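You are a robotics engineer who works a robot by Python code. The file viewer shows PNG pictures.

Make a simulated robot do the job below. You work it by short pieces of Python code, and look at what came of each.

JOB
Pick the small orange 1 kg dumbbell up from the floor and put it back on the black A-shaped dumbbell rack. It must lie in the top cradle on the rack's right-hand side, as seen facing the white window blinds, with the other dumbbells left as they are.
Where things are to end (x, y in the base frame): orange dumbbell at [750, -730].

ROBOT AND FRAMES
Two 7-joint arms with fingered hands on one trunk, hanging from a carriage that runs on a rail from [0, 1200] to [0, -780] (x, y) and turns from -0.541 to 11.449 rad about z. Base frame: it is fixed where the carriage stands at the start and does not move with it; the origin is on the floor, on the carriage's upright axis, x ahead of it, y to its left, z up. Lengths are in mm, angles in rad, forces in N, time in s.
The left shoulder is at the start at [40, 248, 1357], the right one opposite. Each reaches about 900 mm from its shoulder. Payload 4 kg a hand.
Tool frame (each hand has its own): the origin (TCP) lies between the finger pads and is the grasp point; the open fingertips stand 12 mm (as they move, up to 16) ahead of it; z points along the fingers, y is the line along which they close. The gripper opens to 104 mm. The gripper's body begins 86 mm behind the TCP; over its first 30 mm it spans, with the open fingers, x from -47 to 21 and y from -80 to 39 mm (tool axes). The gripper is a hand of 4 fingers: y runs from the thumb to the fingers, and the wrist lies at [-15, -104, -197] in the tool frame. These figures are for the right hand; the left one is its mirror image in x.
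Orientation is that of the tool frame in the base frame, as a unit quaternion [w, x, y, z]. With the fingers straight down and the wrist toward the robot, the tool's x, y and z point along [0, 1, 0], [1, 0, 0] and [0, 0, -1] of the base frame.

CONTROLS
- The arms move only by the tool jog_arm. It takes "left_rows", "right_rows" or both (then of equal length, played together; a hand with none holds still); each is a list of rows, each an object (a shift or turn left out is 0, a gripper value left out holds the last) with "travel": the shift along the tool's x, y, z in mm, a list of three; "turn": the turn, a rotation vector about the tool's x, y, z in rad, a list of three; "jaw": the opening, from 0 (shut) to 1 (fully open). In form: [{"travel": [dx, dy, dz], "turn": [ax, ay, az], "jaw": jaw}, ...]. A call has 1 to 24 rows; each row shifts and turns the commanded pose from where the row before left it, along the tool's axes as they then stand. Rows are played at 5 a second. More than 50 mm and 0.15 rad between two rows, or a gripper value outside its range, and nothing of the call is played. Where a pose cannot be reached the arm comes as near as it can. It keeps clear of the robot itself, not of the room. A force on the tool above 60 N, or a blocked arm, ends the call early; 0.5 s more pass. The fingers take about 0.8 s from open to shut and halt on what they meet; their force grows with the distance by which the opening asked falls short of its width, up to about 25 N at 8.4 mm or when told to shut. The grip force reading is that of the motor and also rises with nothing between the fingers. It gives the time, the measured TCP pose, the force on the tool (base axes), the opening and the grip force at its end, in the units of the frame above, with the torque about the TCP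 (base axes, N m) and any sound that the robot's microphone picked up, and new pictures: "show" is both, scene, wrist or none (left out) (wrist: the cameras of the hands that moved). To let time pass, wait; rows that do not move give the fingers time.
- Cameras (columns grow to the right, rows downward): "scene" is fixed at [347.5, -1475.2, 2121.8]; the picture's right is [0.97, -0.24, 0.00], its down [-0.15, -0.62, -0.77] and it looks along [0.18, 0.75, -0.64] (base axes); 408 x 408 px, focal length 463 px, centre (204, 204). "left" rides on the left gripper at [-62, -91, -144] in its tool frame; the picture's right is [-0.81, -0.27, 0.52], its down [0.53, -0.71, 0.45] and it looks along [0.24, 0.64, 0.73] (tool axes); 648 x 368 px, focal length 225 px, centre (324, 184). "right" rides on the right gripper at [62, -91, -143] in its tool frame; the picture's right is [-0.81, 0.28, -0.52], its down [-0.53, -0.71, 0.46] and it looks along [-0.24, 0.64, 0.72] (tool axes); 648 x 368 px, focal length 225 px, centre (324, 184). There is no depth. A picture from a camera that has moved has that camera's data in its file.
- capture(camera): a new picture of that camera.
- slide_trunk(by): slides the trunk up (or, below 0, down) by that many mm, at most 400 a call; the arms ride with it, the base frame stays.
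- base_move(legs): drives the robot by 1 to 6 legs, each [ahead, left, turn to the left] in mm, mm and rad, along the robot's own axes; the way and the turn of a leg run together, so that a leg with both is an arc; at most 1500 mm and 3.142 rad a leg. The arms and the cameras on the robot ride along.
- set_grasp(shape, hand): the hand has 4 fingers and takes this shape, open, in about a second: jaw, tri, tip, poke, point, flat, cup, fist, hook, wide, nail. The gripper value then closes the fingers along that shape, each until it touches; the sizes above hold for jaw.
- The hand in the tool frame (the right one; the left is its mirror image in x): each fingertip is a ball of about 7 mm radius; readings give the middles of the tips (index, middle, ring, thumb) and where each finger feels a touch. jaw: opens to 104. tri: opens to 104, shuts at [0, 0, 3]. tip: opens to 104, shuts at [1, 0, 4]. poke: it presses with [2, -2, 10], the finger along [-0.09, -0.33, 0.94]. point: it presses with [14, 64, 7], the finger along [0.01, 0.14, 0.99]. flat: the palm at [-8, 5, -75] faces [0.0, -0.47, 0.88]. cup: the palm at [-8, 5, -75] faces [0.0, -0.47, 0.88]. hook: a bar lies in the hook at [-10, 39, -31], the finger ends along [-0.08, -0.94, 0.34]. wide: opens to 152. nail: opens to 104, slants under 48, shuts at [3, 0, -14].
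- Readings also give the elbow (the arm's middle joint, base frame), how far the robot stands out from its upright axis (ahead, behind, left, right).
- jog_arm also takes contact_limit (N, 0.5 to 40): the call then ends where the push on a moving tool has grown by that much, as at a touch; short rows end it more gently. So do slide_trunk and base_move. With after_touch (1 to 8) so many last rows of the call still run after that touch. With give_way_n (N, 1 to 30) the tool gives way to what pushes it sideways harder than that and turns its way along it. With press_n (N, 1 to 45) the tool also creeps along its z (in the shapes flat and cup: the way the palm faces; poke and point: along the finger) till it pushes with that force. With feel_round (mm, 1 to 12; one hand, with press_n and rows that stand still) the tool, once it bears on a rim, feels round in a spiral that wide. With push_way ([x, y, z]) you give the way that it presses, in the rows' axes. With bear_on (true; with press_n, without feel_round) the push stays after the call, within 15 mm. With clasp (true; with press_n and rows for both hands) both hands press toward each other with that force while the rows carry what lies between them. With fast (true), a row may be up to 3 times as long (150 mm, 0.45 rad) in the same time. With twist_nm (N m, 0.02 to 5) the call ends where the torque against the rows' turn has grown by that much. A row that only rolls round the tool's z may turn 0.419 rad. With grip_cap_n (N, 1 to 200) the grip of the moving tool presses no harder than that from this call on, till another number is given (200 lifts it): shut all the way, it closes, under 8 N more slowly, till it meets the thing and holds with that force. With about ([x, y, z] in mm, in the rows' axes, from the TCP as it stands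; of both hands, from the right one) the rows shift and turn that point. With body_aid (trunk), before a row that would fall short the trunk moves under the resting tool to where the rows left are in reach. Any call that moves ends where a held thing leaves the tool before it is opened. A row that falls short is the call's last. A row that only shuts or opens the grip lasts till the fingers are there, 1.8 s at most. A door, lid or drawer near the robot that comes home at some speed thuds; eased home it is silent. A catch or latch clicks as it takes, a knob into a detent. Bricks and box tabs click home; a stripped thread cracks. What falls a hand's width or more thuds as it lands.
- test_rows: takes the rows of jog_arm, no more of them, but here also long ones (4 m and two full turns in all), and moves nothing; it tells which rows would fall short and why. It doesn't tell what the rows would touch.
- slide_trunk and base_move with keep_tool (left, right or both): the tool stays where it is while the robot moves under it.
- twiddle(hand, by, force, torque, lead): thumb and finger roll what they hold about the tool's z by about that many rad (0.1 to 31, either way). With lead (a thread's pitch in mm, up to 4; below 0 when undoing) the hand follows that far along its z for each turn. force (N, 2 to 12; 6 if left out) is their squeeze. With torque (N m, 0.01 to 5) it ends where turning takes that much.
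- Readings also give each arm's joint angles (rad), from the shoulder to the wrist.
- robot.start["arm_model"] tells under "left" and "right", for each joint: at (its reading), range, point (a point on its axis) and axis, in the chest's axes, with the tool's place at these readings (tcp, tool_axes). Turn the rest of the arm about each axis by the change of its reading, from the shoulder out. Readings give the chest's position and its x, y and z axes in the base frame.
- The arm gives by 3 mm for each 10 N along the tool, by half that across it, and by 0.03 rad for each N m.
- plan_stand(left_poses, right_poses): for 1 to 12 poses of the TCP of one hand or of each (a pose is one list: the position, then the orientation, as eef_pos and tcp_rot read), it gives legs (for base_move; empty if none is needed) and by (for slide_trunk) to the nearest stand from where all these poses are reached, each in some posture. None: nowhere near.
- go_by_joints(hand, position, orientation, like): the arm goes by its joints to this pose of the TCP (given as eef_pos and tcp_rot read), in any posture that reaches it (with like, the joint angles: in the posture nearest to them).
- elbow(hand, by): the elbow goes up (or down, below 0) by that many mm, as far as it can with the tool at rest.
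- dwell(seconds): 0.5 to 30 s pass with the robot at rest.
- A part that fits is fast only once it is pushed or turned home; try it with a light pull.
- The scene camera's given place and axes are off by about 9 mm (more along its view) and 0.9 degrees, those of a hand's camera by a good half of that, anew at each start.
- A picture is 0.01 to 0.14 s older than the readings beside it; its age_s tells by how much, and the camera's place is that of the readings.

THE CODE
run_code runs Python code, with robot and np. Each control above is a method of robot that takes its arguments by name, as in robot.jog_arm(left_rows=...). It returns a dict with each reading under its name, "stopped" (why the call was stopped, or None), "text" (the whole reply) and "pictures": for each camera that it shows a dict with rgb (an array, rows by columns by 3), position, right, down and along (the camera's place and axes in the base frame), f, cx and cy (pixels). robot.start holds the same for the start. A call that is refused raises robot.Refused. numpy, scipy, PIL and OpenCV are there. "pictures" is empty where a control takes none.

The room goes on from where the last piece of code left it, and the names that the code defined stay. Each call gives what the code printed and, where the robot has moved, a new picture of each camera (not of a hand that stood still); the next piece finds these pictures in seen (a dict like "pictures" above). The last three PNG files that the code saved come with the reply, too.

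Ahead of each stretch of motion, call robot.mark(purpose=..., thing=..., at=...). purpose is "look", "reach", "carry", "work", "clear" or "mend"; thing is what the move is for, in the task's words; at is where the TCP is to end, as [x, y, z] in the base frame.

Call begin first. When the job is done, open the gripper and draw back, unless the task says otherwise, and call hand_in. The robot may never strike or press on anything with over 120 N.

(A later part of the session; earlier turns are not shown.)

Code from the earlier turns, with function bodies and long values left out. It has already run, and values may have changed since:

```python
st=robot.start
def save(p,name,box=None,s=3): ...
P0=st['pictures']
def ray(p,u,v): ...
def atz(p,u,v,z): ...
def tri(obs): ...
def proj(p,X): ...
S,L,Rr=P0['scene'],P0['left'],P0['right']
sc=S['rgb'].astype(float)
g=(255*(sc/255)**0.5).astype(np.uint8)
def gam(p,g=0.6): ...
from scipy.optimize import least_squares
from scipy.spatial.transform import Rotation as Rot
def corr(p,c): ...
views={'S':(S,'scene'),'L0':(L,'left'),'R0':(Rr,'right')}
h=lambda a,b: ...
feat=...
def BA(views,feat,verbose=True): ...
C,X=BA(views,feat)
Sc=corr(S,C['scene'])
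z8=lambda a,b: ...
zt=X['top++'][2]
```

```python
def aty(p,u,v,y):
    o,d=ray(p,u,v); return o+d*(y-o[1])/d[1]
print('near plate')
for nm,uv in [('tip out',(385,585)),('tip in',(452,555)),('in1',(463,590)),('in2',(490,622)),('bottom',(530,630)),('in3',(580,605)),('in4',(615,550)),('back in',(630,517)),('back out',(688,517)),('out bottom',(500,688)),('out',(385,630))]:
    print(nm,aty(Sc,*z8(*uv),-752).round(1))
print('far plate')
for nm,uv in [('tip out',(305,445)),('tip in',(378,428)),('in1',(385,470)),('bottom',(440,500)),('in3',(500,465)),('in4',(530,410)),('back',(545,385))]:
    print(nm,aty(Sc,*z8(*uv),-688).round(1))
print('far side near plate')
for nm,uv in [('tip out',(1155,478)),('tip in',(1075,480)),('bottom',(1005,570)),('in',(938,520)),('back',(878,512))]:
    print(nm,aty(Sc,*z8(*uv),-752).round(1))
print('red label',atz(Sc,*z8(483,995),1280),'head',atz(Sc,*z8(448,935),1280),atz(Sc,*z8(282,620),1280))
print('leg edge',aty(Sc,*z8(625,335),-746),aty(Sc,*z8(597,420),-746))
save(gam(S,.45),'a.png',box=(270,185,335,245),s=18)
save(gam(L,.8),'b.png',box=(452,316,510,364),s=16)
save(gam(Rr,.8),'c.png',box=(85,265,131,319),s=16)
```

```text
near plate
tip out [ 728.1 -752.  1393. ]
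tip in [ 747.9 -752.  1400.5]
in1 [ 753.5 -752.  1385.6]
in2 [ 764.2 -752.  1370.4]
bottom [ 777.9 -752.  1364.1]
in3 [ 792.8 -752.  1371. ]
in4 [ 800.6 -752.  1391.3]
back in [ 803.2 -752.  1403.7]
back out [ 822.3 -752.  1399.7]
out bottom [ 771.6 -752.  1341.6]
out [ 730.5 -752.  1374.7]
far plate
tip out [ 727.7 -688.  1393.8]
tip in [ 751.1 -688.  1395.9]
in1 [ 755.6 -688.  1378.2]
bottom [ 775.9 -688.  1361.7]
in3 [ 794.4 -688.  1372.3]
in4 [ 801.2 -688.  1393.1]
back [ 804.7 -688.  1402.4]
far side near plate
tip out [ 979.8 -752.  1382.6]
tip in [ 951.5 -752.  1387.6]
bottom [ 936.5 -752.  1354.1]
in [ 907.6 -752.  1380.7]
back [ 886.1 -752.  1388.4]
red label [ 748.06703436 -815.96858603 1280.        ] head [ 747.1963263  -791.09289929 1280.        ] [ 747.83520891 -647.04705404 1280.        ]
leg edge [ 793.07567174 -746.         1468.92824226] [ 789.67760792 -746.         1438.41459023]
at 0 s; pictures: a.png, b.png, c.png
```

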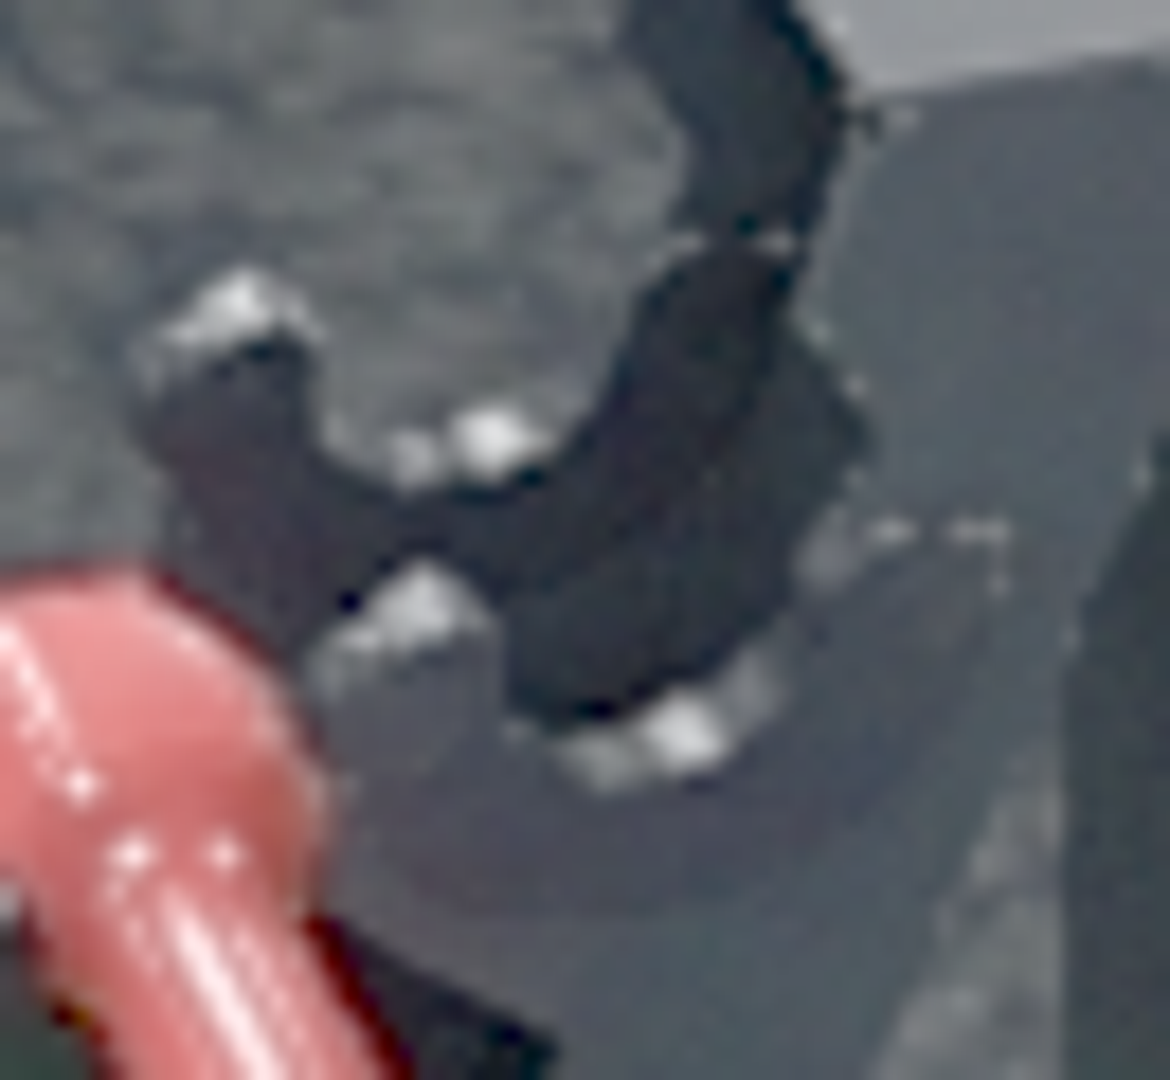

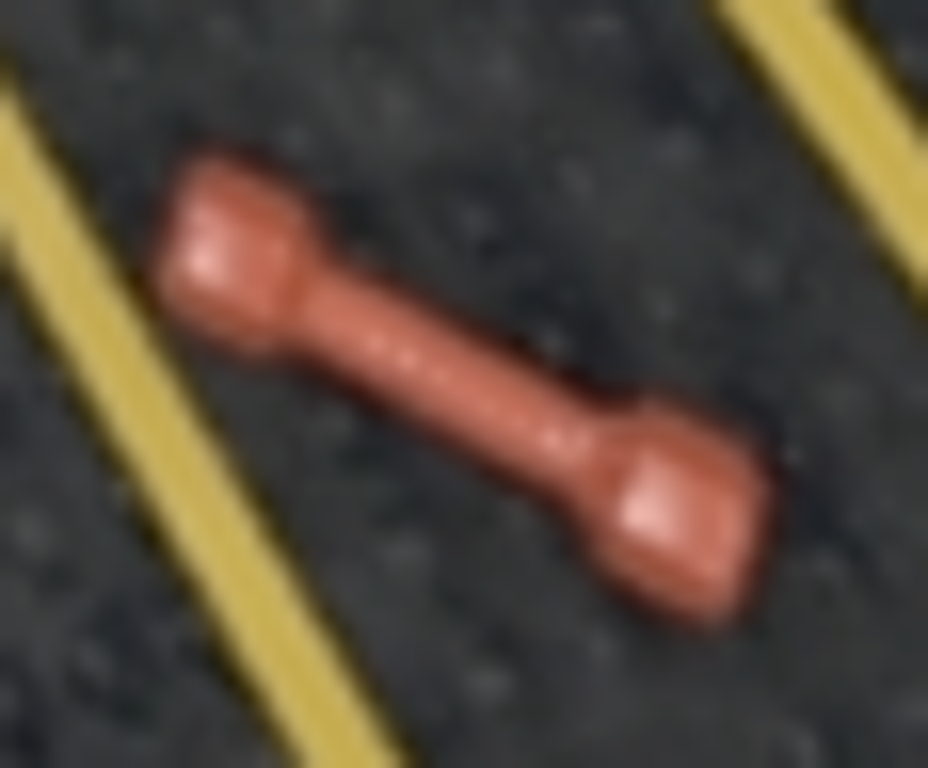

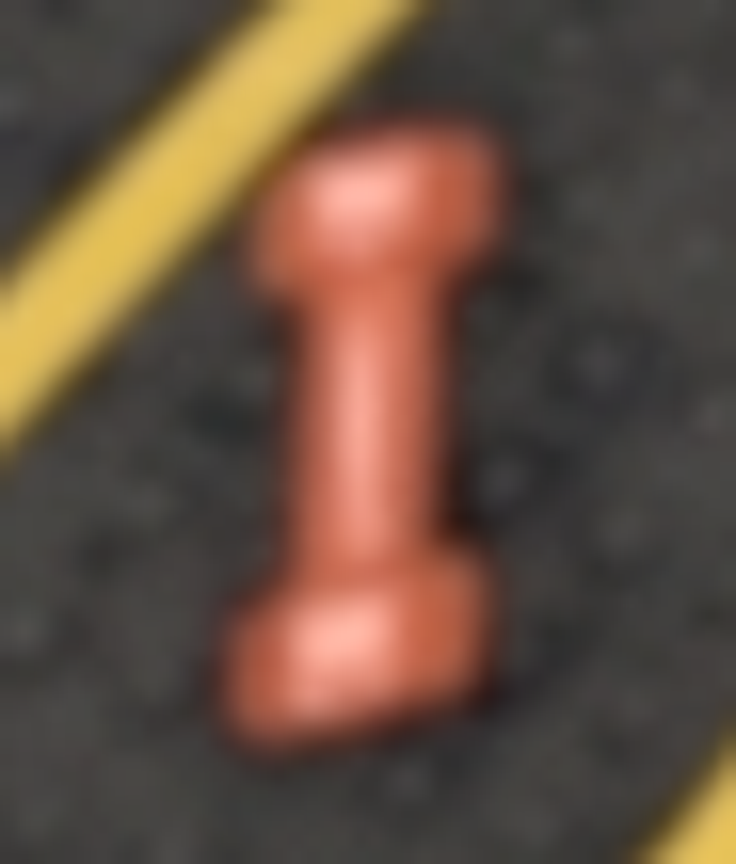

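```python
def avg(cam,n=8):
    ps=[robot.capture(camera=cam) for _ in range(n)]
    ps=[p['pictures'][cam] for p in ps]
    q=dict(ps[0]);q['rgb']=np.mean([p['rgb'].astype(float) for p in ps],0);return q
La=avg('left');Sa=avg('scene')
print(np.abs(La['rgb']-L['rgb']).mean())
def st_(p,hi=70,g=.7): return {'rgb':255*np.clip(np.array(p['rgb'])/hi,0,1)**g}
save(st_(La,60),'a.png',box=(555,120,648,280),s=8)
save(st_(Sa,70),'b.png',box=(195,315,285,408),s=12)
save(st_(Sa,80),'c.png',box=(265,160,345,270),s=11)
```

```text
0.9143618114264627
at 0 s; pictures: a.png, b.png, c.png
```

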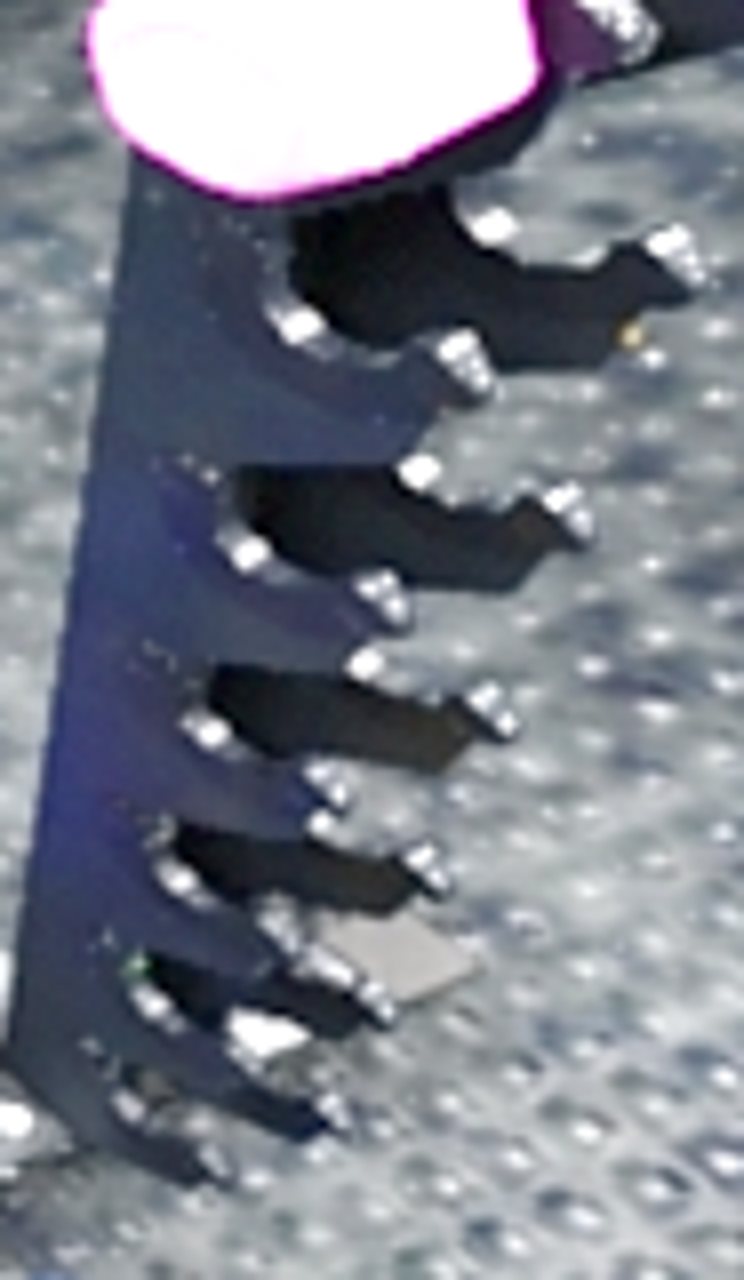

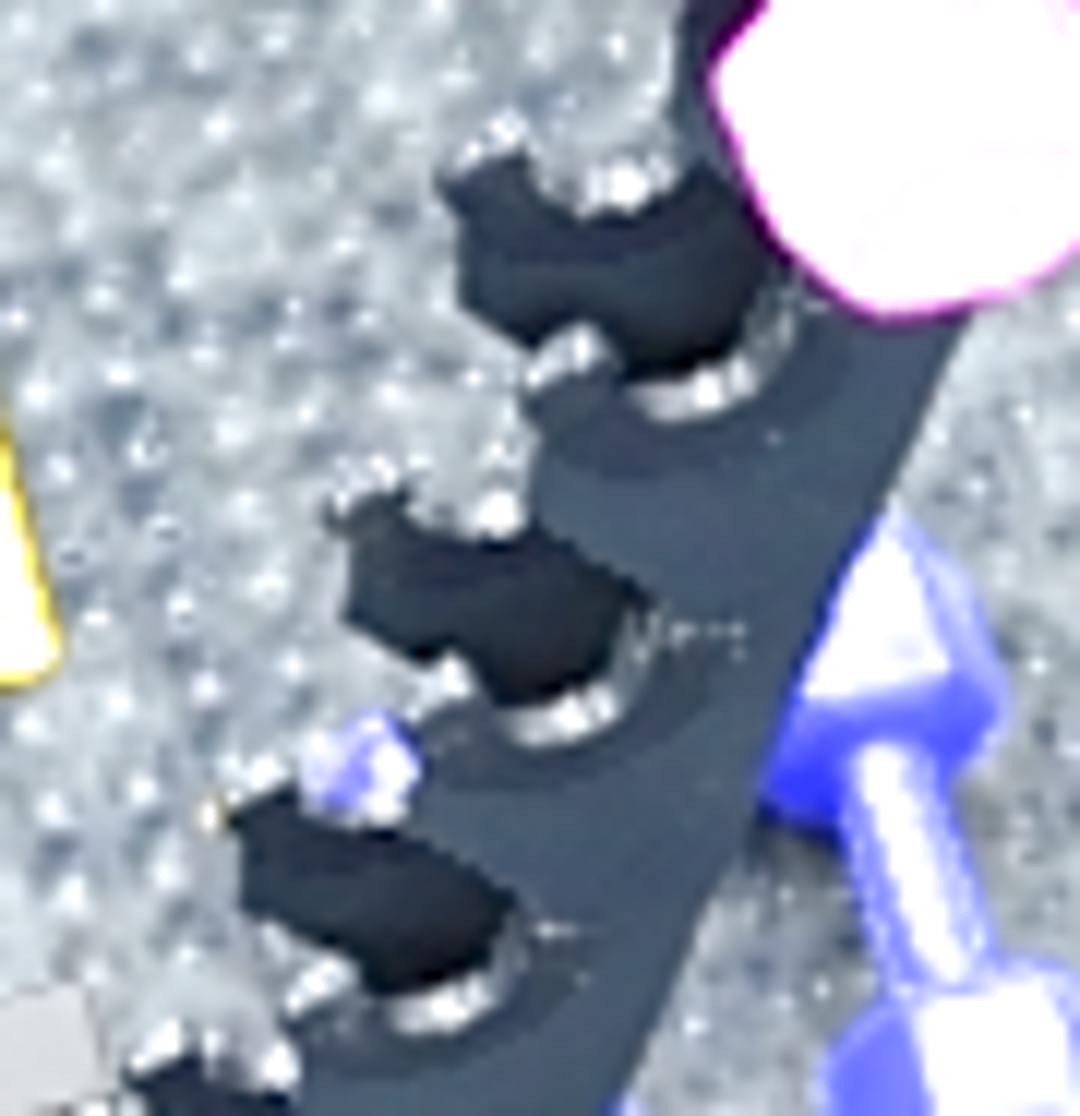

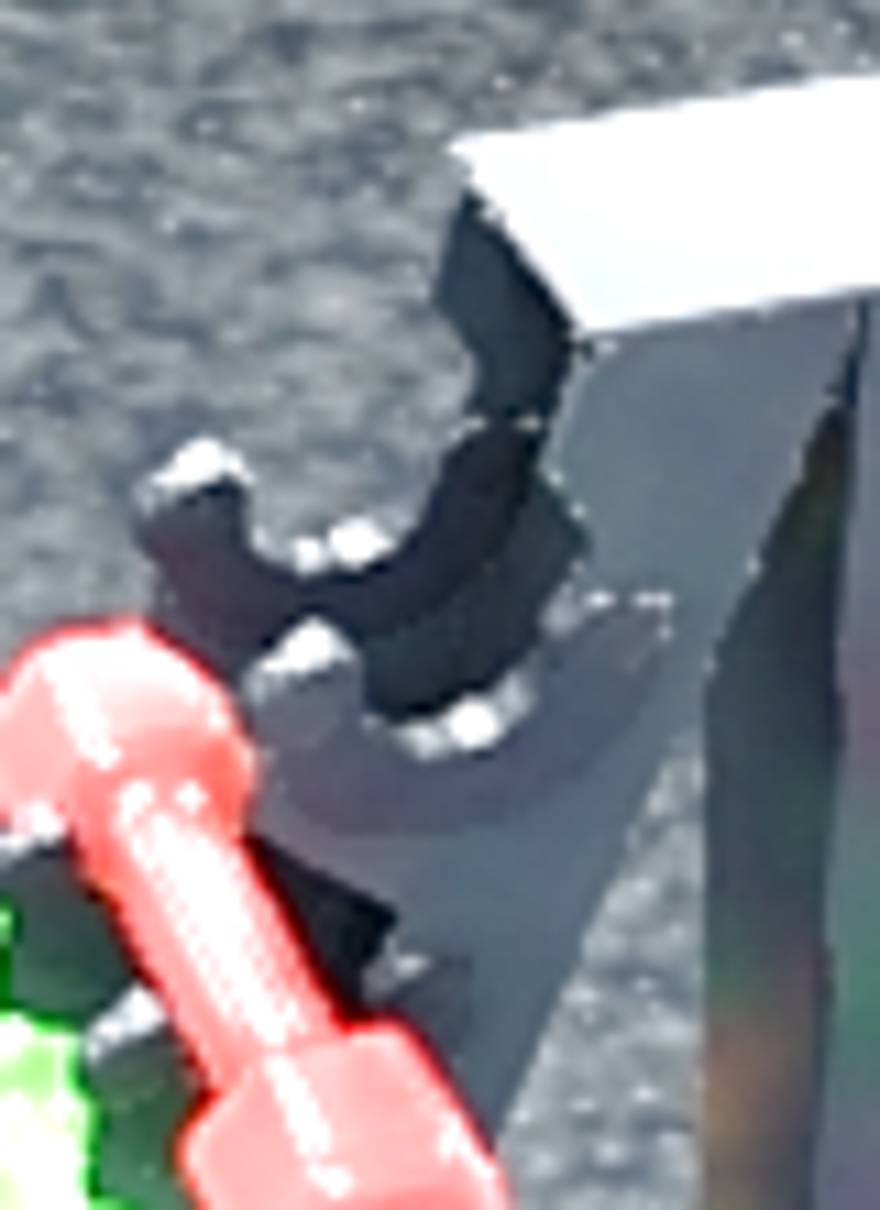

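```python
def q2R(q): return Rot.from_quat([q[1],q[2],q[3],q[0]]).as_matrix()
def R2q(R):
    q=Rot.from_matrix(R).as_quat();return [float(q[3]),float(q[0]),float(q[1]),float(q[2])]
Rz=lambda a:Rot.from_rotvec([0,0,a]).as_matrix()
Rx=lambda a:Rot.from_rotvec([a,0,0]).as_matrix()
def down(yaw,tilt=0):
    y=np.array([np.cos(yaw),np.sin(yaw),0]);z=np.array([0,0,-1.]);return np.array([np.cross(y,z),y,z]).T@Rx(tilt)
AM=st['arm_model']['right']
def FK(q,M=AM):
    R=np.eye(3);t=np.zeros(3);pts=[]
    for i in range(7):
        p=np.array(M['point'][i]);a=np.array(M['axis'][i]);a=a/np.linalg.norm(a)
        pts.append(R@p+t)
        Ri=Rot.from_rotvec(a*(q[i]-M['at'][i])).as_matrix()
        t=R@(p-Ri@p)+t;R=R@Ri
    return R@np.array(M['tcp'])+t,R@np.array(M['tool_axes']).T,np.array(pts)
lo,hi=np.array(AM['range']).T
def IK(p,R,q0,w=0.5):
    def r(q):
        a,b,_=FK(q);return np.r_[a-p,200*Rot.from_matrix(b@R.T).as_rotvec(),w*(q-q0)]
    s=least_squares(r,np.clip(q0,lo+.03,hi-.03),bounds=(lo+.02,hi-.02));return s.x,np.linalg.norm(s.fun[:6])
Lc=corr(L,C['left']);Rc=corr(Rr,C['right'])
H1=np.mean([atz(Sc,153.9,340.2,23),atz(Lc,*h(1168,830),23),atz(Rc,*h(271,697),23)],0)
H2=np.mean([atz(Sc,136.7,357.3,23),atz(Lc,*h(1236,869),23),atz(Rc,*h(268,763),23)],0)
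D=(H1+H2)/2;ang=np.arctan2(*(H1-H2)[1::-1]);print(H1,H2,D,np.degrees(ang))
for yaw in [ang-np.pi/2,ang+np.pi/2]:
  for tilt in [0,-0.2,0.2]:
    R=down(yaw,tilt)
    G=D+R[:,0]*4;G[2]=19
    ps=[list(G)+R2q(R),list(G+[0,0,120])+R2q(R)]
    r=robot.plan_stand(right_poses=ps);print(round(yaw,2),tilt,R[:,2].round(2),r['text'] if r else r)
```

```text
[428.07715725 -61.62845437  23.        ] [ 329.2188288  -140.00438504   23.        ] [ 378.64799302 -100.8164197    23.        ] 38.40775378254552
-0.9 0 [ 0.  0. -1.] legs: None
by: None
-0.9 -0.2 [ 0.12 -0.16 -0.98] legs: None
by: None
-0.9 0.2 [-0.12  0.16 -0.98] legs: None
by: None
2.24 0 [ 0.  0. -1.] legs: None
by: None
2.24 -0.2 [-0.12  0.16 -0.98] legs: None
by: None
2.24 0.2 [ 0.12 -0.16 -0.98] legs: None
by: None
at 0 s; pictures: scene
```

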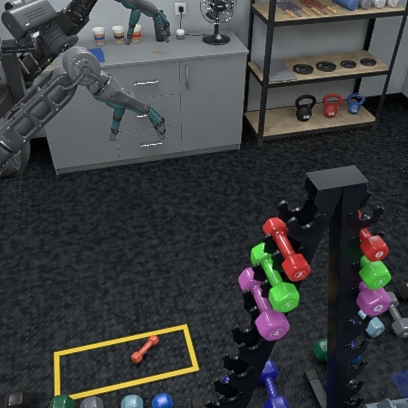

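```python
q0=np.array(st['right_joint angles']);print(FK(q0)[0]+st['chest position'],FK(q0)[2].round())
zc=1357.7-479
sh=np.array([40,-248.3,0])
for tilt in [-0.3,-0.15,0,0.15,0.3]:
  for yaw in [ang-np.pi/2,ang+np.pi/2]:
    R=down(yaw,tilt);G=D+R[:,0]*4;G[2]=19
    W=G+R@np.array([-15,-104,-197])
    out=[]
    for hd in [0,0.3,0.6,0.9,1.2,1.41]:
        s=Rz(hd)@sh;out.append((hd,round(W[1]-s[1]),round(np.hypot(W[0]-s[0],zc-W[2]))))
    print(round(yaw,2),tilt,W.round(),out)
print(np.linalg.norm(FK([0,0,0,0.035,0,0,0])[2][5]-sh),FK([0,0,0,0.035,0,0,0]))
```

```text
[ 426.63118273 -472.31637225 1509.04577538] [[  40. -176.    0.]
 [  40. -248.    0.]
 [  32. -338.   38.]
 [  39. -541.  144.]
 [ 129. -542.  219.]
 [ 322. -487.  349.]
 [ 355. -487.  305.]]
-0.9 -0.3 [272.  16. 176.] [(0, 264, 740), (0.3, 241, 720), (0.6, 198, 709), (0.9, 139, 704), (1.2, 69, 703), (1.41, 16, 703)]
2.24 -0.3 [ 485. -217.  176.] [(0, 31, 831), (0.3, 8, 795), (0.6, -35, 768), (0.9, -94, 751), (1.2, -165, 742), (1.41, -217, 740)]
-0.9 -0.15 [288.  -4. 198.] [(0, 244, 724), (0.3, 221, 703), (0.6, 178, 690), (0.9, 119, 684), (1.2, 49, 682), (1.41, -4, 681)]
2.24 -0.15 [ 469. -198.  198.] [(0, 51, 805), (0.3, 28, 769), (0.6, -15, 742), (0.9, -75, 725), (1.2, -145, 716), (1.41, -197, 715)]
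-0.9 0 [305. -26. 216.] [(0, 222, 714), (0.3, 199, 690), (0.6, 156, 676), (0.9, 97, 668), (1.2, 27, 665), (1.41, -26, 665)]
2.24 0 [ 452. -175.  216.] [(0, 73, 780), (0.3, 50, 745), (0.6, 7, 719), (0.9, -52, 702), (1.2, -123, 694), (1.41, -175, 692)]
-0.9 0.15 [324. -50. 229.] [(0, 198, 709), (0.3, 175, 683), (0.6, 132, 667), (0.9, 73, 658), (1.2, 3, 654), (1.41, -50, 653)]
2.24 0.15 [ 433. -151.  229.] [(0, 97, 759), (0.3, 74, 724), (0.6, 31, 699), (0.9, -28, 684), (1.2, -99, 676), (1.41, -151, 674)]
-0.9 0.3 [344. -75. 238.] [(0, 173, 709), (0.3, 150, 682), (0.6, 107, 663), (0.9, 48, 653), (1.2, -23, 648), (1.41, -75, 647)]
2.24 0.3 [ 413. -126.  238.] [(0, 122, 741), (0.3, 99, 708), (0.6, 56, 684), (0.9, -3, 669), (1.2, -74, 662), (1.41, -126, 661)]
676.9716424633754 (array([  24.72216646, -233.27387437, -898.27377205]), array([[ 6.53468646e-05,  8.19130295e-01, -5.73607822e-01],
       [ 1.00000018e+00,  4.68799963e-05,  1.80837226e-04],
       [ 1.75080601e-04, -5.73607817e-01, -8.19130078e-01]]), array([[  40.        , -176.5       ,    0.        ],
       [  40.        , -248.3       ,    0.        ],
       [  40.00184456, -248.29169552,  -97.29342181],
       [  70.80113543, -248.28004913, -324.47410661],
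       [  44.03906162, -248.33271176, -437.9269983 ],
       [  52.33523176, -248.28993918, -676.85925173],
       [  54.25883752, -248.29282707, -731.80576875]]))
at 0 s; pictures: none, as the robot has not moved
```

```python
from scipy.spatial.transform import Slerp
from scipy.interpolate import CubicSpline
def pose(r,hand='right'): return np.array(r[hand+'_eef_pos'],float),q2R(r[hand+'_tcp_rot'])
def rows_from(poses,jaws=None):
    rows=[]
    for i in range(1,len(poses)):
        (p0,R0),(p1,R1)=poses[i-1],poses[i]
        row={'travel':(R0.T@(p1-p0)).tolist(),'turn':Rot.from_matrix(R0.T@R1).as_rotvec().tolist()}
        if jaws is not None: row['jaw']=float(jaws[i-1])
        rows.append(row)
    return rows
def path(ps,R0,R1,n,ease=0.0,rot_end=1.0):
    ps=np.array(ps,float);k=len(ps)-1
    from math import comb
    tt=np.linspace(0,1,400);B=sum(comb(k,i)*((1-tt)**(k-i)*tt**i)[:,None]*ps[i] for i in range(k+1))
    s=np.r_[0,np.cumsum(np.linalg.norm(np.diff(B,axis=0),axis=1))];s/=s[-1]
    u=np.linspace(0,1,n+1);u=(1-ease)*u+ease*(3*u**2-2*u**3)
    sl=Slerp([0,1],Rot.from_matrix([R0,R1]))
    return [(np.array([np.interp(a,s,B[:,j]) for j in range(3)]),sl(min(1,a/rot_end)).as_matrix()) for a in u]
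def chk(rows): return max(np.linalg.norm(r['travel']) for r in rows),max(np.linalg.norm(r['turn']) for r in rows)
HD=1.15;TILT=0.08
Rg=down(ang-np.pi/2,TILT);G=D+Rg[:,0]*4;G[2]=21
p0,R0=pose(st)
toC=lambda p:Rz(-HD)@p+[0,0,479]
Pre=G-Rg[:,2]*130
print(toC(Pre),toC(G))
ps=path([p0,(p0+toC(Pre))/2+[120,0,0],toC(Pre)],R0,Rz(-HD)@Rg,23,0.15)
rows=rows_from(ps+[(toC(G),Rz(-HD)@Rg)]);print(chk(rows[:-1]))
print(robot.test_rows(right_rows=rows)['text'])
q=q0.copy()
for p,R in ps+[(toC(G),Rz(-HD)@Rg)]:
    q,e=IK(p-[0,0,1357.7],R,q);print(q.round(2),round(e,1),FK(q)[2][3].round())
print('cabinet',atz(Sc,172/3,521/3,0),atz(Sc,720/3,447/3,0))
```

```text
[  61.40573512 -397.86092904  629.58422182] [  66.19996793 -388.6443794   500.        ]
(np.float64(45.03034374003421), np.float64(0.09573714423008312))
right hand would fall short: row 9, 10, 11, 12, 13, 14, 15, 16, 17, 18, 19, 20, 21, 22, 23, 24 (row 9: joint 4 at its end (1 is at the shoulder); short by 43.0 mm and 0.087 rad; another posture of the arm reaches the last pose; with body_aid the robot looks for a place from which the rows are in reach)
right fingertips at the last pose, as now bent (base frame): [[44.0, -444.0, 493.0], [29.0, -437.0, 492.0], [14.0, -430.0, 496.0], [92.0, -338.0, 503.0]]
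[ 0.2   1.98  0.45  1.63  1.94 -1.52  0.24] 0.0 [  40. -540.  145.]
[ 0.29  1.88  0.38  1.77  1.81 -1.54  0.37] 0.0 [  36. -554.  113.]
[ 0.38  1.73  0.32  1.9   1.65 -1.62  0.51] 0.0 [  44. -567.   67.]
[ 0.37  1.5   0.4   2.03  1.45 -1.78  0.62] 0.0 [  70. -573.    1.]
[ 0.27  1.33  0.5   2.15  1.28 -1.9   0.69] 0.0 [  83. -567.  -54.]
[ 0.16  1.19  0.58  2.25  1.14 -1.97  0.74] 0.0 [  82. -556.  -99.]
[ 0.02  1.09  0.64  2.35  1.02 -1.99  0.8 ] 0.0 [  67. -544. -134.]
[-0.11  0.98  0.66  2.44  0.89 -1.99  0.85] 0.0 [  46. -529. -166.]
[-0.32  0.97  0.71  2.49  0.82 -1.91  0.97] 3.4 [   9. -526. -167.]
[-0.74  1.11  0.88  2.49  0.87 -1.71  1.22] 14.7 [ -29. -549. -105.]
[-1.13  1.2   1.03  2.49  0.84 -1.57  1.46] 22.0 [ -38. -560.  -54.]
[-1.13  1.2   0.86  2.49  0.7  -1.56  1.62] 24.5 [ -39. -559.  -59.]
[-1.13  1.2   0.68  2.49  0.54 -1.55  1.79] 21.2 [ -40. -558.  -64.]
[-1.13  1.2   0.49  2.49  0.38 -1.54  1.98] 11.4 [ -43. -556.  -69.]
[-1.11  1.2   0.31  2.48  0.25 -1.53  2.15] 0.0 [ -44. -554.  -74.]
[-0.96  1.15  0.06  2.4   0.16 -1.54  2.24] 0.0 [ -51. -545. -101.]
[-0.87  1.05 -0.09  2.32  0.07 -1.54  2.29] 0.0 [ -67. -528. -130.]
[-0.82  0.95 -0.18  2.22  0.01 -1.52  2.35] 0.0 [ -81. -509. -154.]
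[-0.79  0.86 -0.25  2.12 -0.04 -1.5   2.4 ] 0.0 [ -93. -489. -174.]
[-0.76  0.78 -0.29  2.01 -0.08 -1.46  2.46] 0.0 [-102. -470. -192.]
[-0.74  0.7  -0.32  1.9  -0.1  -1.41  2.52] 0.0 [-109. -451. -207.]
[-0.71  0.63 -0.34  1.78 -0.12 -1.36  2.58] 0.0 [-113. -432. -221.]
[-0.69  0.57 -0.35  1.66 -0.13 -1.3   2.63] 0.0 [-114. -414. -234.]
[-0.66  0.51 -0.35  1.54 -0.13 -1.24  2.68] 0.0 [-113. -397. -246.]
[-0.24  0.25 -0.46  0.69 -0.27 -0.85  2.76] 0.0 [  -8. -316. -315.]
cabinet [ -58.87191273 1594.16285055    0.        ] [1413.48162658 1590.20715466    0.        ]
at 0 s; pictures: scene
```

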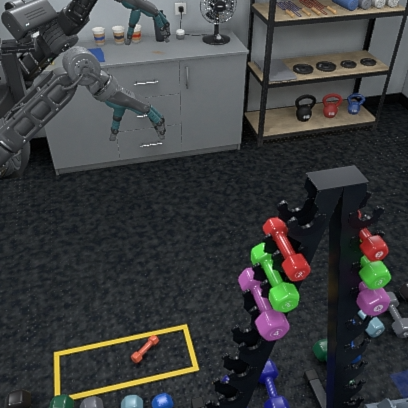

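```python
cz=np.array([0,0,1357.7])
def family(p,R,n=60,seed=0):
    rng=np.random.default_rng(seed);out=[]
    for _ in range(n):
        q,e=IK(p,R,lo+(hi-lo)*rng.random(7),w=0.05)
        if e<0.5: out.append(q)
    return sorted(out,key=lambda q:q[2])
for nm,p,R in [('pre',toC(Pre)-cz,Rz(-HD)@Rg)]:
    for q in family(p,R): print(q.round(2),FK(q)[2][3].round(),round(np.min(np.minimum(q-lo,hi-q)),2))
TH=np.radians(20)
Rp=down(0,0)@Rx(-(np.pi/2-TH));print(Rp.round(2))
T=np.array([777,-715,1376.])
print('place')
for q in family(T-[0,-400,1357.7],Rp,40): print(q.round(2),FK(q)[2][3].round(),round(np.min(np.minimum(q-lo,hi-q)),2))
```

```text
[ 0.74  0.68 -2.55  1.54 -2.49  0.93  0.69] [ 198. -439. -212.] 0.02
[ 0.74  0.68 -2.55  1.54 -2.49  0.93  0.69] [ 198. -439. -212.] 0.02
[ 0.71  0.71 -2.49  1.54 -2.51  0.95  0.65] [ 189. -446. -212.] 0.08
[ 0.66  0.75 -2.41  1.54 -2.53  0.98  0.6 ] [ 176. -455. -212.] 0.16
[ 0.66  0.76 -2.4   1.54 -2.54  0.98  0.6 ] [ 175. -456. -212.] 0.17
[ 0.58  0.81 -2.27  1.54 -2.58  1.02  0.53] [ 156. -466. -213.] 0.29
[ 0.15  0.92 -1.65  1.54  0.38 -1.15 -2.89] [  71. -489. -218.] 0.11
[-0.01  0.92 -1.43  1.54  0.32 -1.18 -2.98] [  43. -488. -221.] 0.02
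[-0.06  0.92 -1.36  1.54 -2.84  1.19  0.13] [  33. -487. -222.] 0.02
[-0.06  0.92 -1.36  1.54 -2.84  1.19  0.13] [  33. -487. -222.] 0.02
[-0.06  0.92 -1.36  1.54 -2.84  1.19  0.13] [  33. -487. -222.] 0.02
[-0.45  0.77 -0.78  1.54  0.09 -1.24  2.98] [ -48. -459. -233.] 0.02
[-0.45  0.77 -0.78  1.54  0.09 -1.24  2.98] [ -48. -459. -233.] 0.02
[-0.45  0.77 -0.78  1.54  0.09 -1.24  2.98] [ -48. -459. -233.] 0.02
[-0.45  0.77 -0.78  1.54  0.09 -1.24  2.98] [ -48. -459. -233.] 0.02
[-0.45  0.77 -0.78  1.54  0.09 -1.24  2.98] [ -48. -459. -233.] 0.02
[-0.45  0.77 -0.78  1.54  0.09 -1.24  2.98] [ -48. -459. -233.] 0.02
[-0.45  0.77 -0.78  1.54  0.09 -1.24  2.98] [ -48. -459. -233.] 0.02
[-0.71  0.28 -0.1   1.54  2.84  1.19 -0.69] [-142. -334. -257.] 0.02
[-0.71  0.28 -0.1   1.54  2.84  1.19 -0.69] [-142. -334. -257.] 0.02
[-0.72  0.14  0.03  1.54 -0.39 -1.15  2.32] [-148. -295. -262.] 0.43
[-0.71  0.01  0.16  1.54  2.67  1.1  -0.94] [-147. -257. -267.] 0.19
[-0.64 -0.22  0.4   1.54 -0.61 -0.98  1.98] [-128. -190. -273.] 0.18
[-0.56 -0.36  0.58  1.54  2.45  0.89 -1.32] [-102. -149. -276.] 0.04
[ 2.69  2.37  2.37  1.54  0.09 -1.24  2.98] [ -48. -459. -233.] 0.02
[ 2.69  2.37  2.37  1.54  0.09 -1.24  2.98] [ -48. -459. -233.] 0.02
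[ 0.73 -0.38  2.54  1.54  0.35 -0.23 -0.76] [ 227. -144. -246.] 0.02
[ 0.74 -0.38  2.55  1.54 -2.77  0.24  2.35] [ 228. -146. -245.] 0.02
[ 0.74 -0.38  2.55  1.54  0.37 -0.24 -0.79] [ 228. -145. -245.] 0.02
[ 0.74 -0.38  2.55  1.54  0.37 -0.24 -0.79] [ 228. -145. -245.] 0.02
[ 0.74 -0.38  2.55  1.54  0.37 -0.24 -0.79] [ 228. -145. -245.] 0.02
[[ 0.    0.34  0.94]
 [ 1.    0.    0.  ]
 [ 0.    0.94 -0.34]]
place
[ 1.93  0.92 -2.1   1.57 -0.52 -0.77  2.29] [ 250. -489.   63.] 0.46
[ 1.65  0.97 -1.71  1.57  2.6   0.69 -1.06] [ 247. -499.   12.] 0.26
[ 1.61  0.98 -1.66  1.57 -0.54 -0.68  2.06] [ 247. -500.    6.] 0.9
[ 1.58  0.98 -1.62  1.57  2.6   0.67 -1.11] [ 247. -500.    1.] 0.26
[ 1.34  0.96 -1.29  1.57 -0.53 -0.61  1.85] [ 247. -497.  -40.] 0.95
[ 1.33  0.96 -1.28  1.57 -0.53 -0.6   1.84] [ 247. -497.  -41.] 0.95
[ 1.32  0.96 -1.26  1.57 -0.53 -0.6   1.83] [ 247. -497.  -43.] 0.95
[ 1.25  0.94 -1.16  1.57  2.62  0.58 -1.37] [ 247. -494.  -57.] 0.24
[ 0.9   0.76 -0.63  1.57  2.76  0.46 -1.87] [ 250. -458. -134.] 0.1
[ 0.88  0.74 -0.59  1.57 -0.36 -0.45  1.23] [ 251. -454. -140.] 0.95
[ 0.88  0.73 -0.58  1.57 -0.36 -0.45  1.22] [ 251. -453. -141.] 0.95
[ 0.73  0.05  0.17  1.57 -2.74  0.47  2.75] [ 278. -269. -221.] 0.12
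[ 0.76 -0.07  0.28  1.57  0.47 -0.51 -0.6 ] [ 284. -234. -216.] 0.33
[ 0.92 -0.38  0.65  1.57 -2.6   0.67  2.03] [ 299. -145. -168.] 0.02
[ 0.92 -0.38  0.65  1.57 -2.6   0.67  2.03] [ 299. -145. -168.] 0.02
[ 0.92 -0.38  0.65  1.57  0.54 -0.67 -1.11] [ 299. -145. -168.] 0.02
[-1.03  2.32  0.76  1.57  2.66  0.84 -0.68] [ 254. -471.  103.] 0.12
[-1.13  2.26  0.92  1.57 -0.51 -0.8   2.36] [ 252. -483.   79.] 0.02
[-1.13  2.26  0.92  1.57 -0.51 -0.8   2.36] [ 252. -483.   79.] 0.02
[-1.13  2.26  0.92  1.57  2.63  0.8  -0.78] [ 252. -483.   79.] 0.02
[ 2.21 -0.34  2.55  1.57  0.09 -1.1  -2.51] [ 306. -155.  164.] 0.02
[ 2.21 -0.34  2.55  1.57  0.09 -1.1  -2.51] [ 306. -155.  164.] 0.02
at 0 s; pictures: none, as the robot has not moved
```

```python
qpre,e=IK(toC(Pre)-cz,Rz(-HD)@Rg,np.array([-0.72,0.2,-0.03,1.54,-0.35,-1.15,2.35]));print(qpre.round(2),e)
qg,e=IK(toC(G)-cz,Rz(-HD)@Rg,qpre);print(qg.round(2),e)
def jpath(qa,qb,n,off,Rb=np.eye(3)):
    tt=np.linspace(0,1,300);F=[FK(qa+(qb-qa)*t)[:2] for t in tt]
    ds=[max(np.linalg.norm(F[i+1][0]-F[i][0])/50,Rot.from_matrix(F[i][1].T@F[i+1][1]).magnitude()/.15) for i in range(299)]
    s=np.r_[0,np.cumsum(ds)];print('min rows',s[-1])
    out=[]
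    for a in np.linspace(0,s[-1],n+1):
        p,R,_=FK(qa+(qb-qa)*np.interp(a,s,tt));out.append((Rb@p+off,Rb@R))
    return out
ps=jpath(q0,qpre,23,cz)
a,b=ps[0][0],ps[-1][0]
for p,R in ps[::2]: print(p.round(),R[:,2].round(2),round(np.linalg.norm(np.cross(p-a,b-a))/np.linalg.norm(b-a)))
rows=rows_from(ps+[(toC(G),Rz(-HD)@Rg)]);print(chk(rows[:-1]))
print(robot.test_rows(right_rows=rows)['text'])
```

```text
[-0.72  0.19 -0.02  1.54 -0.36 -1.17  2.37] 4.544451826033806e-05
[-0.27  0.13 -0.1   0.69 -0.52 -0.81  2.61] 0.0043613149546290406
min rows 23.372653053441528
[ 426. -472. 1509.] [-0.  0. -1.] 0
[ 461. -525. 1429.] [-0.03  0.11 -0.99] 85
[ 482. -567. 1340.] [-0.04  0.2  -0.98] 157
[ 487. -600. 1244.] [-0.04  0.26 -0.96] 214
[ 477. -621. 1145.] [-0.03  0.3  -0.95] 254
[ 453. -631. 1047.] [-0.02  0.31 -0.95] 278
[ 415. -630.  953.] [-0.01  0.3  -0.95] 283
[ 364. -616.  866.] [-0.    0.28 -0.96] 269
[ 304. -590.  788.] [ 0.    0.24 -0.97] 238
[ 237. -551.  723.] [ 0.    0.2  -0.98] 189
[ 165. -499.  673.] [ 0.01  0.15 -0.99] 124
[  95. -435.  639.] [ 0.02  0.1  -1.  ] 44
(np.float64(50.792891001076676), np.float64(0.138522328165008))
every row is in reach
right fingertips at the last pose, as now bent (base frame): [[46.0, -442.0, 492.0], [30.0, -435.0, 491.0], [15.0, -428.0, 495.0], [94.0, -336.0, 502.0]]
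at 0 s; pictures: scene
```

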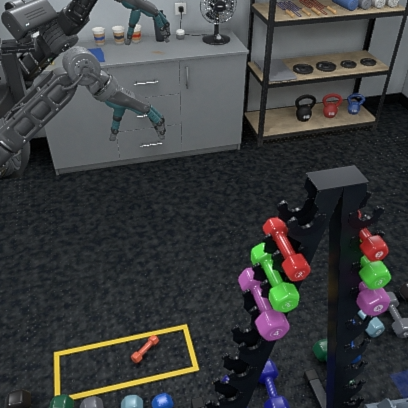

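```python
def blend(ps,k):
    a,b=ps[0][0],ps[-1][0];n=len(ps)-1
    return [(k*p+(1-k)*(a+(b-a)*i/n),R) for i,(p,R) in enumerate(ps)]
for k in [0.6,0.75,0.9]:
    rows=rows_from(blend(ps,k)+[(toC(G),Rz(-HD)@Rg)]);print(k,chk(rows[:-1]),robot.test_rows(right_rows=rows)['text'][:160])
robot.mark(purpose='reach',thing='orange dumbbell',at=G.round().tolist())
r=robot.base_move(legs=[[0,0,HD]]);print(r['stopped'],r['robot x, y, heading'])
V1={c:avg(c,2) for c in ['left','right']}
r=robot.slide_trunk(by=-400);print(r['stopped'],r['trunk travel left (down, up)'])
r=robot.slide_trunk(by=max(-400,r['trunk travel left (down, up)'][0]));print(r['text'])
```

```text
0.6 (np.float64(47.076369367262416), np.float64(0.138522328165008)) every row is in reach
right fingertips at the last pose, as now bent (base frame): [[46.0, -443.0, 492.0], [30.0, -436.0, 491.0], [15.0, -428.0, 495.0], [94.0, 
0.75 (np.float64(48.4687243001967), np.float64(0.138522328165008)) every row is in reach
right fingertips at the last pose, as now bent (base frame): [[46.0, -442.0, 492.0], [30.0, -435.0, 491.0], [15.0, -428.0, 495.0], [94.0, 
0.9 (np.float64(49.86271803002037), np.float64(0.138522328165008)) every row is in reach
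right fingertips at the last pose, as now bent (base frame): [[46.0, -442.0, 492.0], [30.0, -435.0, 491.0], [15.0, -428.0, 495.0], [94.0, 
None [-2.7, -2.3, 1.164]
None [-79.0, 684.0]
time: 10.2
left_eef_pos: [300.2, 437.8, 1125.2]
left_tcp_rot: [0.0, 0.204, 0.979, 0.0]
left_ft_force: [0.2, -0.8, 0.0]
left_torque: [0.01, 0.01, -0.04]
left_width: 103.6
left_finger_force: 0.1
left_shape: jaw
left_fingertips: [[-6.7, 58.1, 3.1], [10.7, 58.8, 4.3], [28.5, 59.7, -0.1], [0.1, -59.3, 2.2]]
left_joint angles: [2.279, -0.307, -1.0, 0.494, 1.101, -1.876, 0.745]
left_elbow: [-12.8, 288.3, 1088.4]
right_eef_pos: [603.7, 202.7, 1030.9]
right_tcp_rot: [0.001, 0.204, 0.979, 0.001]
right_ft_force: [0.4, -0.3, 0.2]
right_torque: [0.06, 0.05, 0.02]
right_width: 103.5
right_finger_force: 0.1
right_shape: jaw
right_fingertips: [[6.5, 58.2, 2.8], [-11.1, 59.0, 4.0], [-28.4, 59.4, -0.4], [-0.3, -58.8, 2.3]]
right_joint angles: [0.199, 1.979, 0.45, 1.635, 1.936, -1.518, 0.234]
right_elbow: [510.4, -180.9, 1021.6]
trunk travel left (down, up): [0.0, 763.0]
robot x, y, heading: [-2.7, -2.3, 1.163]
stands out: [597.0, 94.0, 319.0, 613.0]
chest position: [-0.7, -0.3, 879.7]
chest axes: [[0.3996, 0.9167, 0.0002], [-0.9167, 0.3996, -0.0001], [-0.0002, -0.0002, 1.0]]
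at 10 s; pictures: scene, right, left
```

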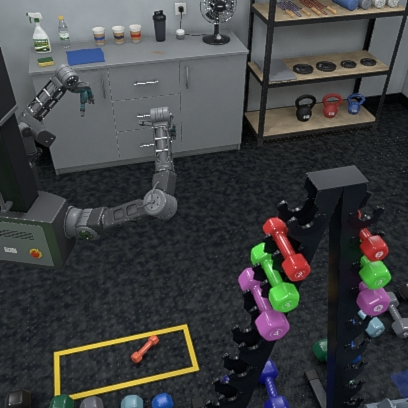

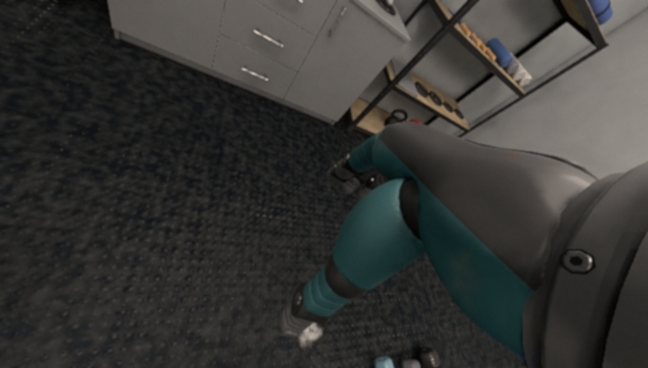

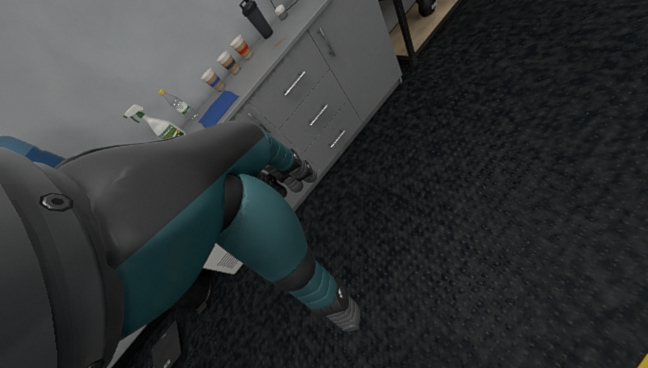

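```python
def chest(r): return np.array(r['chest position'],float),np.array(r['chest axes'],float).T
cp,cR=chest(r);pc,Rc_=pose(r)
Pre=G-Rg[:,2]*100
qn=np.array(r['right_joint angles'])
qpre,e=IK(cR.T@(Pre-cp),cR.T@Rg,qpre);print(qpre.round(2),e)
ps=blend(jpath(qn,qpre,24,cp,cR),0.6);ps[0]=(pc,Rc_);ps[-1]=(Pre,Rg)
rows=rows_from(ps,np.linspace(1,0.7,24));print(chk(rows))
t=robot.test_rows(right_rows=rows)['text'];print(t)
if t.startswith('every'):
    r=robot.jog_arm(right_rows=rows,show='both');print(r['text'])
    R1=avg('right',4);save(R1,'a.png',s=2.5)
```

```text
[-0.64  0.18 -0.03  1.39 -0.38 -1.1   2.41] 0.0003371715378097621
min rows 24.336843252075628
(np.float64(46.78716557152883), np.float64(0.147145466582183))
every row is in reach
right fingertips at the last pose, as now bent (base frame): [[425.0, -149.0, 113.0], [412.0, -160.0, 112.0], [399.0, -171.0, 116.0], [348.0, -61.0, 123.0]]
time: 15.7
left_eef_pos: [300.6, 438.1, 1125.2]
left_tcp_rot: [0.0, 0.204, 0.979, 0.0]
left_ft_force: [1.2, 0.4, 0.6]
left_torque: [-0.01, 0.0, 0.0]
left_width: 103.6
left_finger_force: 0.0
left_shape: jaw
left_fingertips: [[-6.7, 58.1, 3.1], [10.7, 58.8, 4.3], [28.5, 59.7, -0.1], [0.1, -59.3, 2.2]]
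left_joint angles: [2.274, -0.309, -0.991, 0.497, 1.089, -1.88, 0.747]
left_elbow: [-13.3, 284.8, 1087.2]
right_eef_pos: [385.2, -107.4, 119.5]
right_tcp_rot: [-0.035, 0.943, 0.331, -0.017]
right_ft_force: [-0.6, 0.4, -0.1]
right_torque: [0.0, -0.03, 0.01]
right_width: 72.1
right_finger_force: 0.1
right_shape: jaw
right_fingertips: [[5.8, 44.2, 3.9], [-10.4, 43.0, 4.3], [-26.6, 46.2, -0.6], [-0.5, -43.8, 2.5]]
right_joint angles: [-0.646, 0.225, -0.086, 1.382, -0.342, -1.11, 2.45]
right_elbow: [240.2, -243.0, 608.8]
right joints allow a turn about the tool's z of: [3.142, -4.189]
trunk travel left (down, up): [0.0, 763.0]
robot x, y, heading: [-2.8, -2.3, 1.163]
stands out: [597.0, 203.0, 319.0, 462.0]
chest position: [-0.6, -0.4, 879.5]
chest axes: [[0.3996, 0.9167, 0.0002], [-0.9167, 0.3996, -0.0002], [-0.0003, -0.0001, 1.0]]
at 16 s; pictures: scene, right, a.png
```

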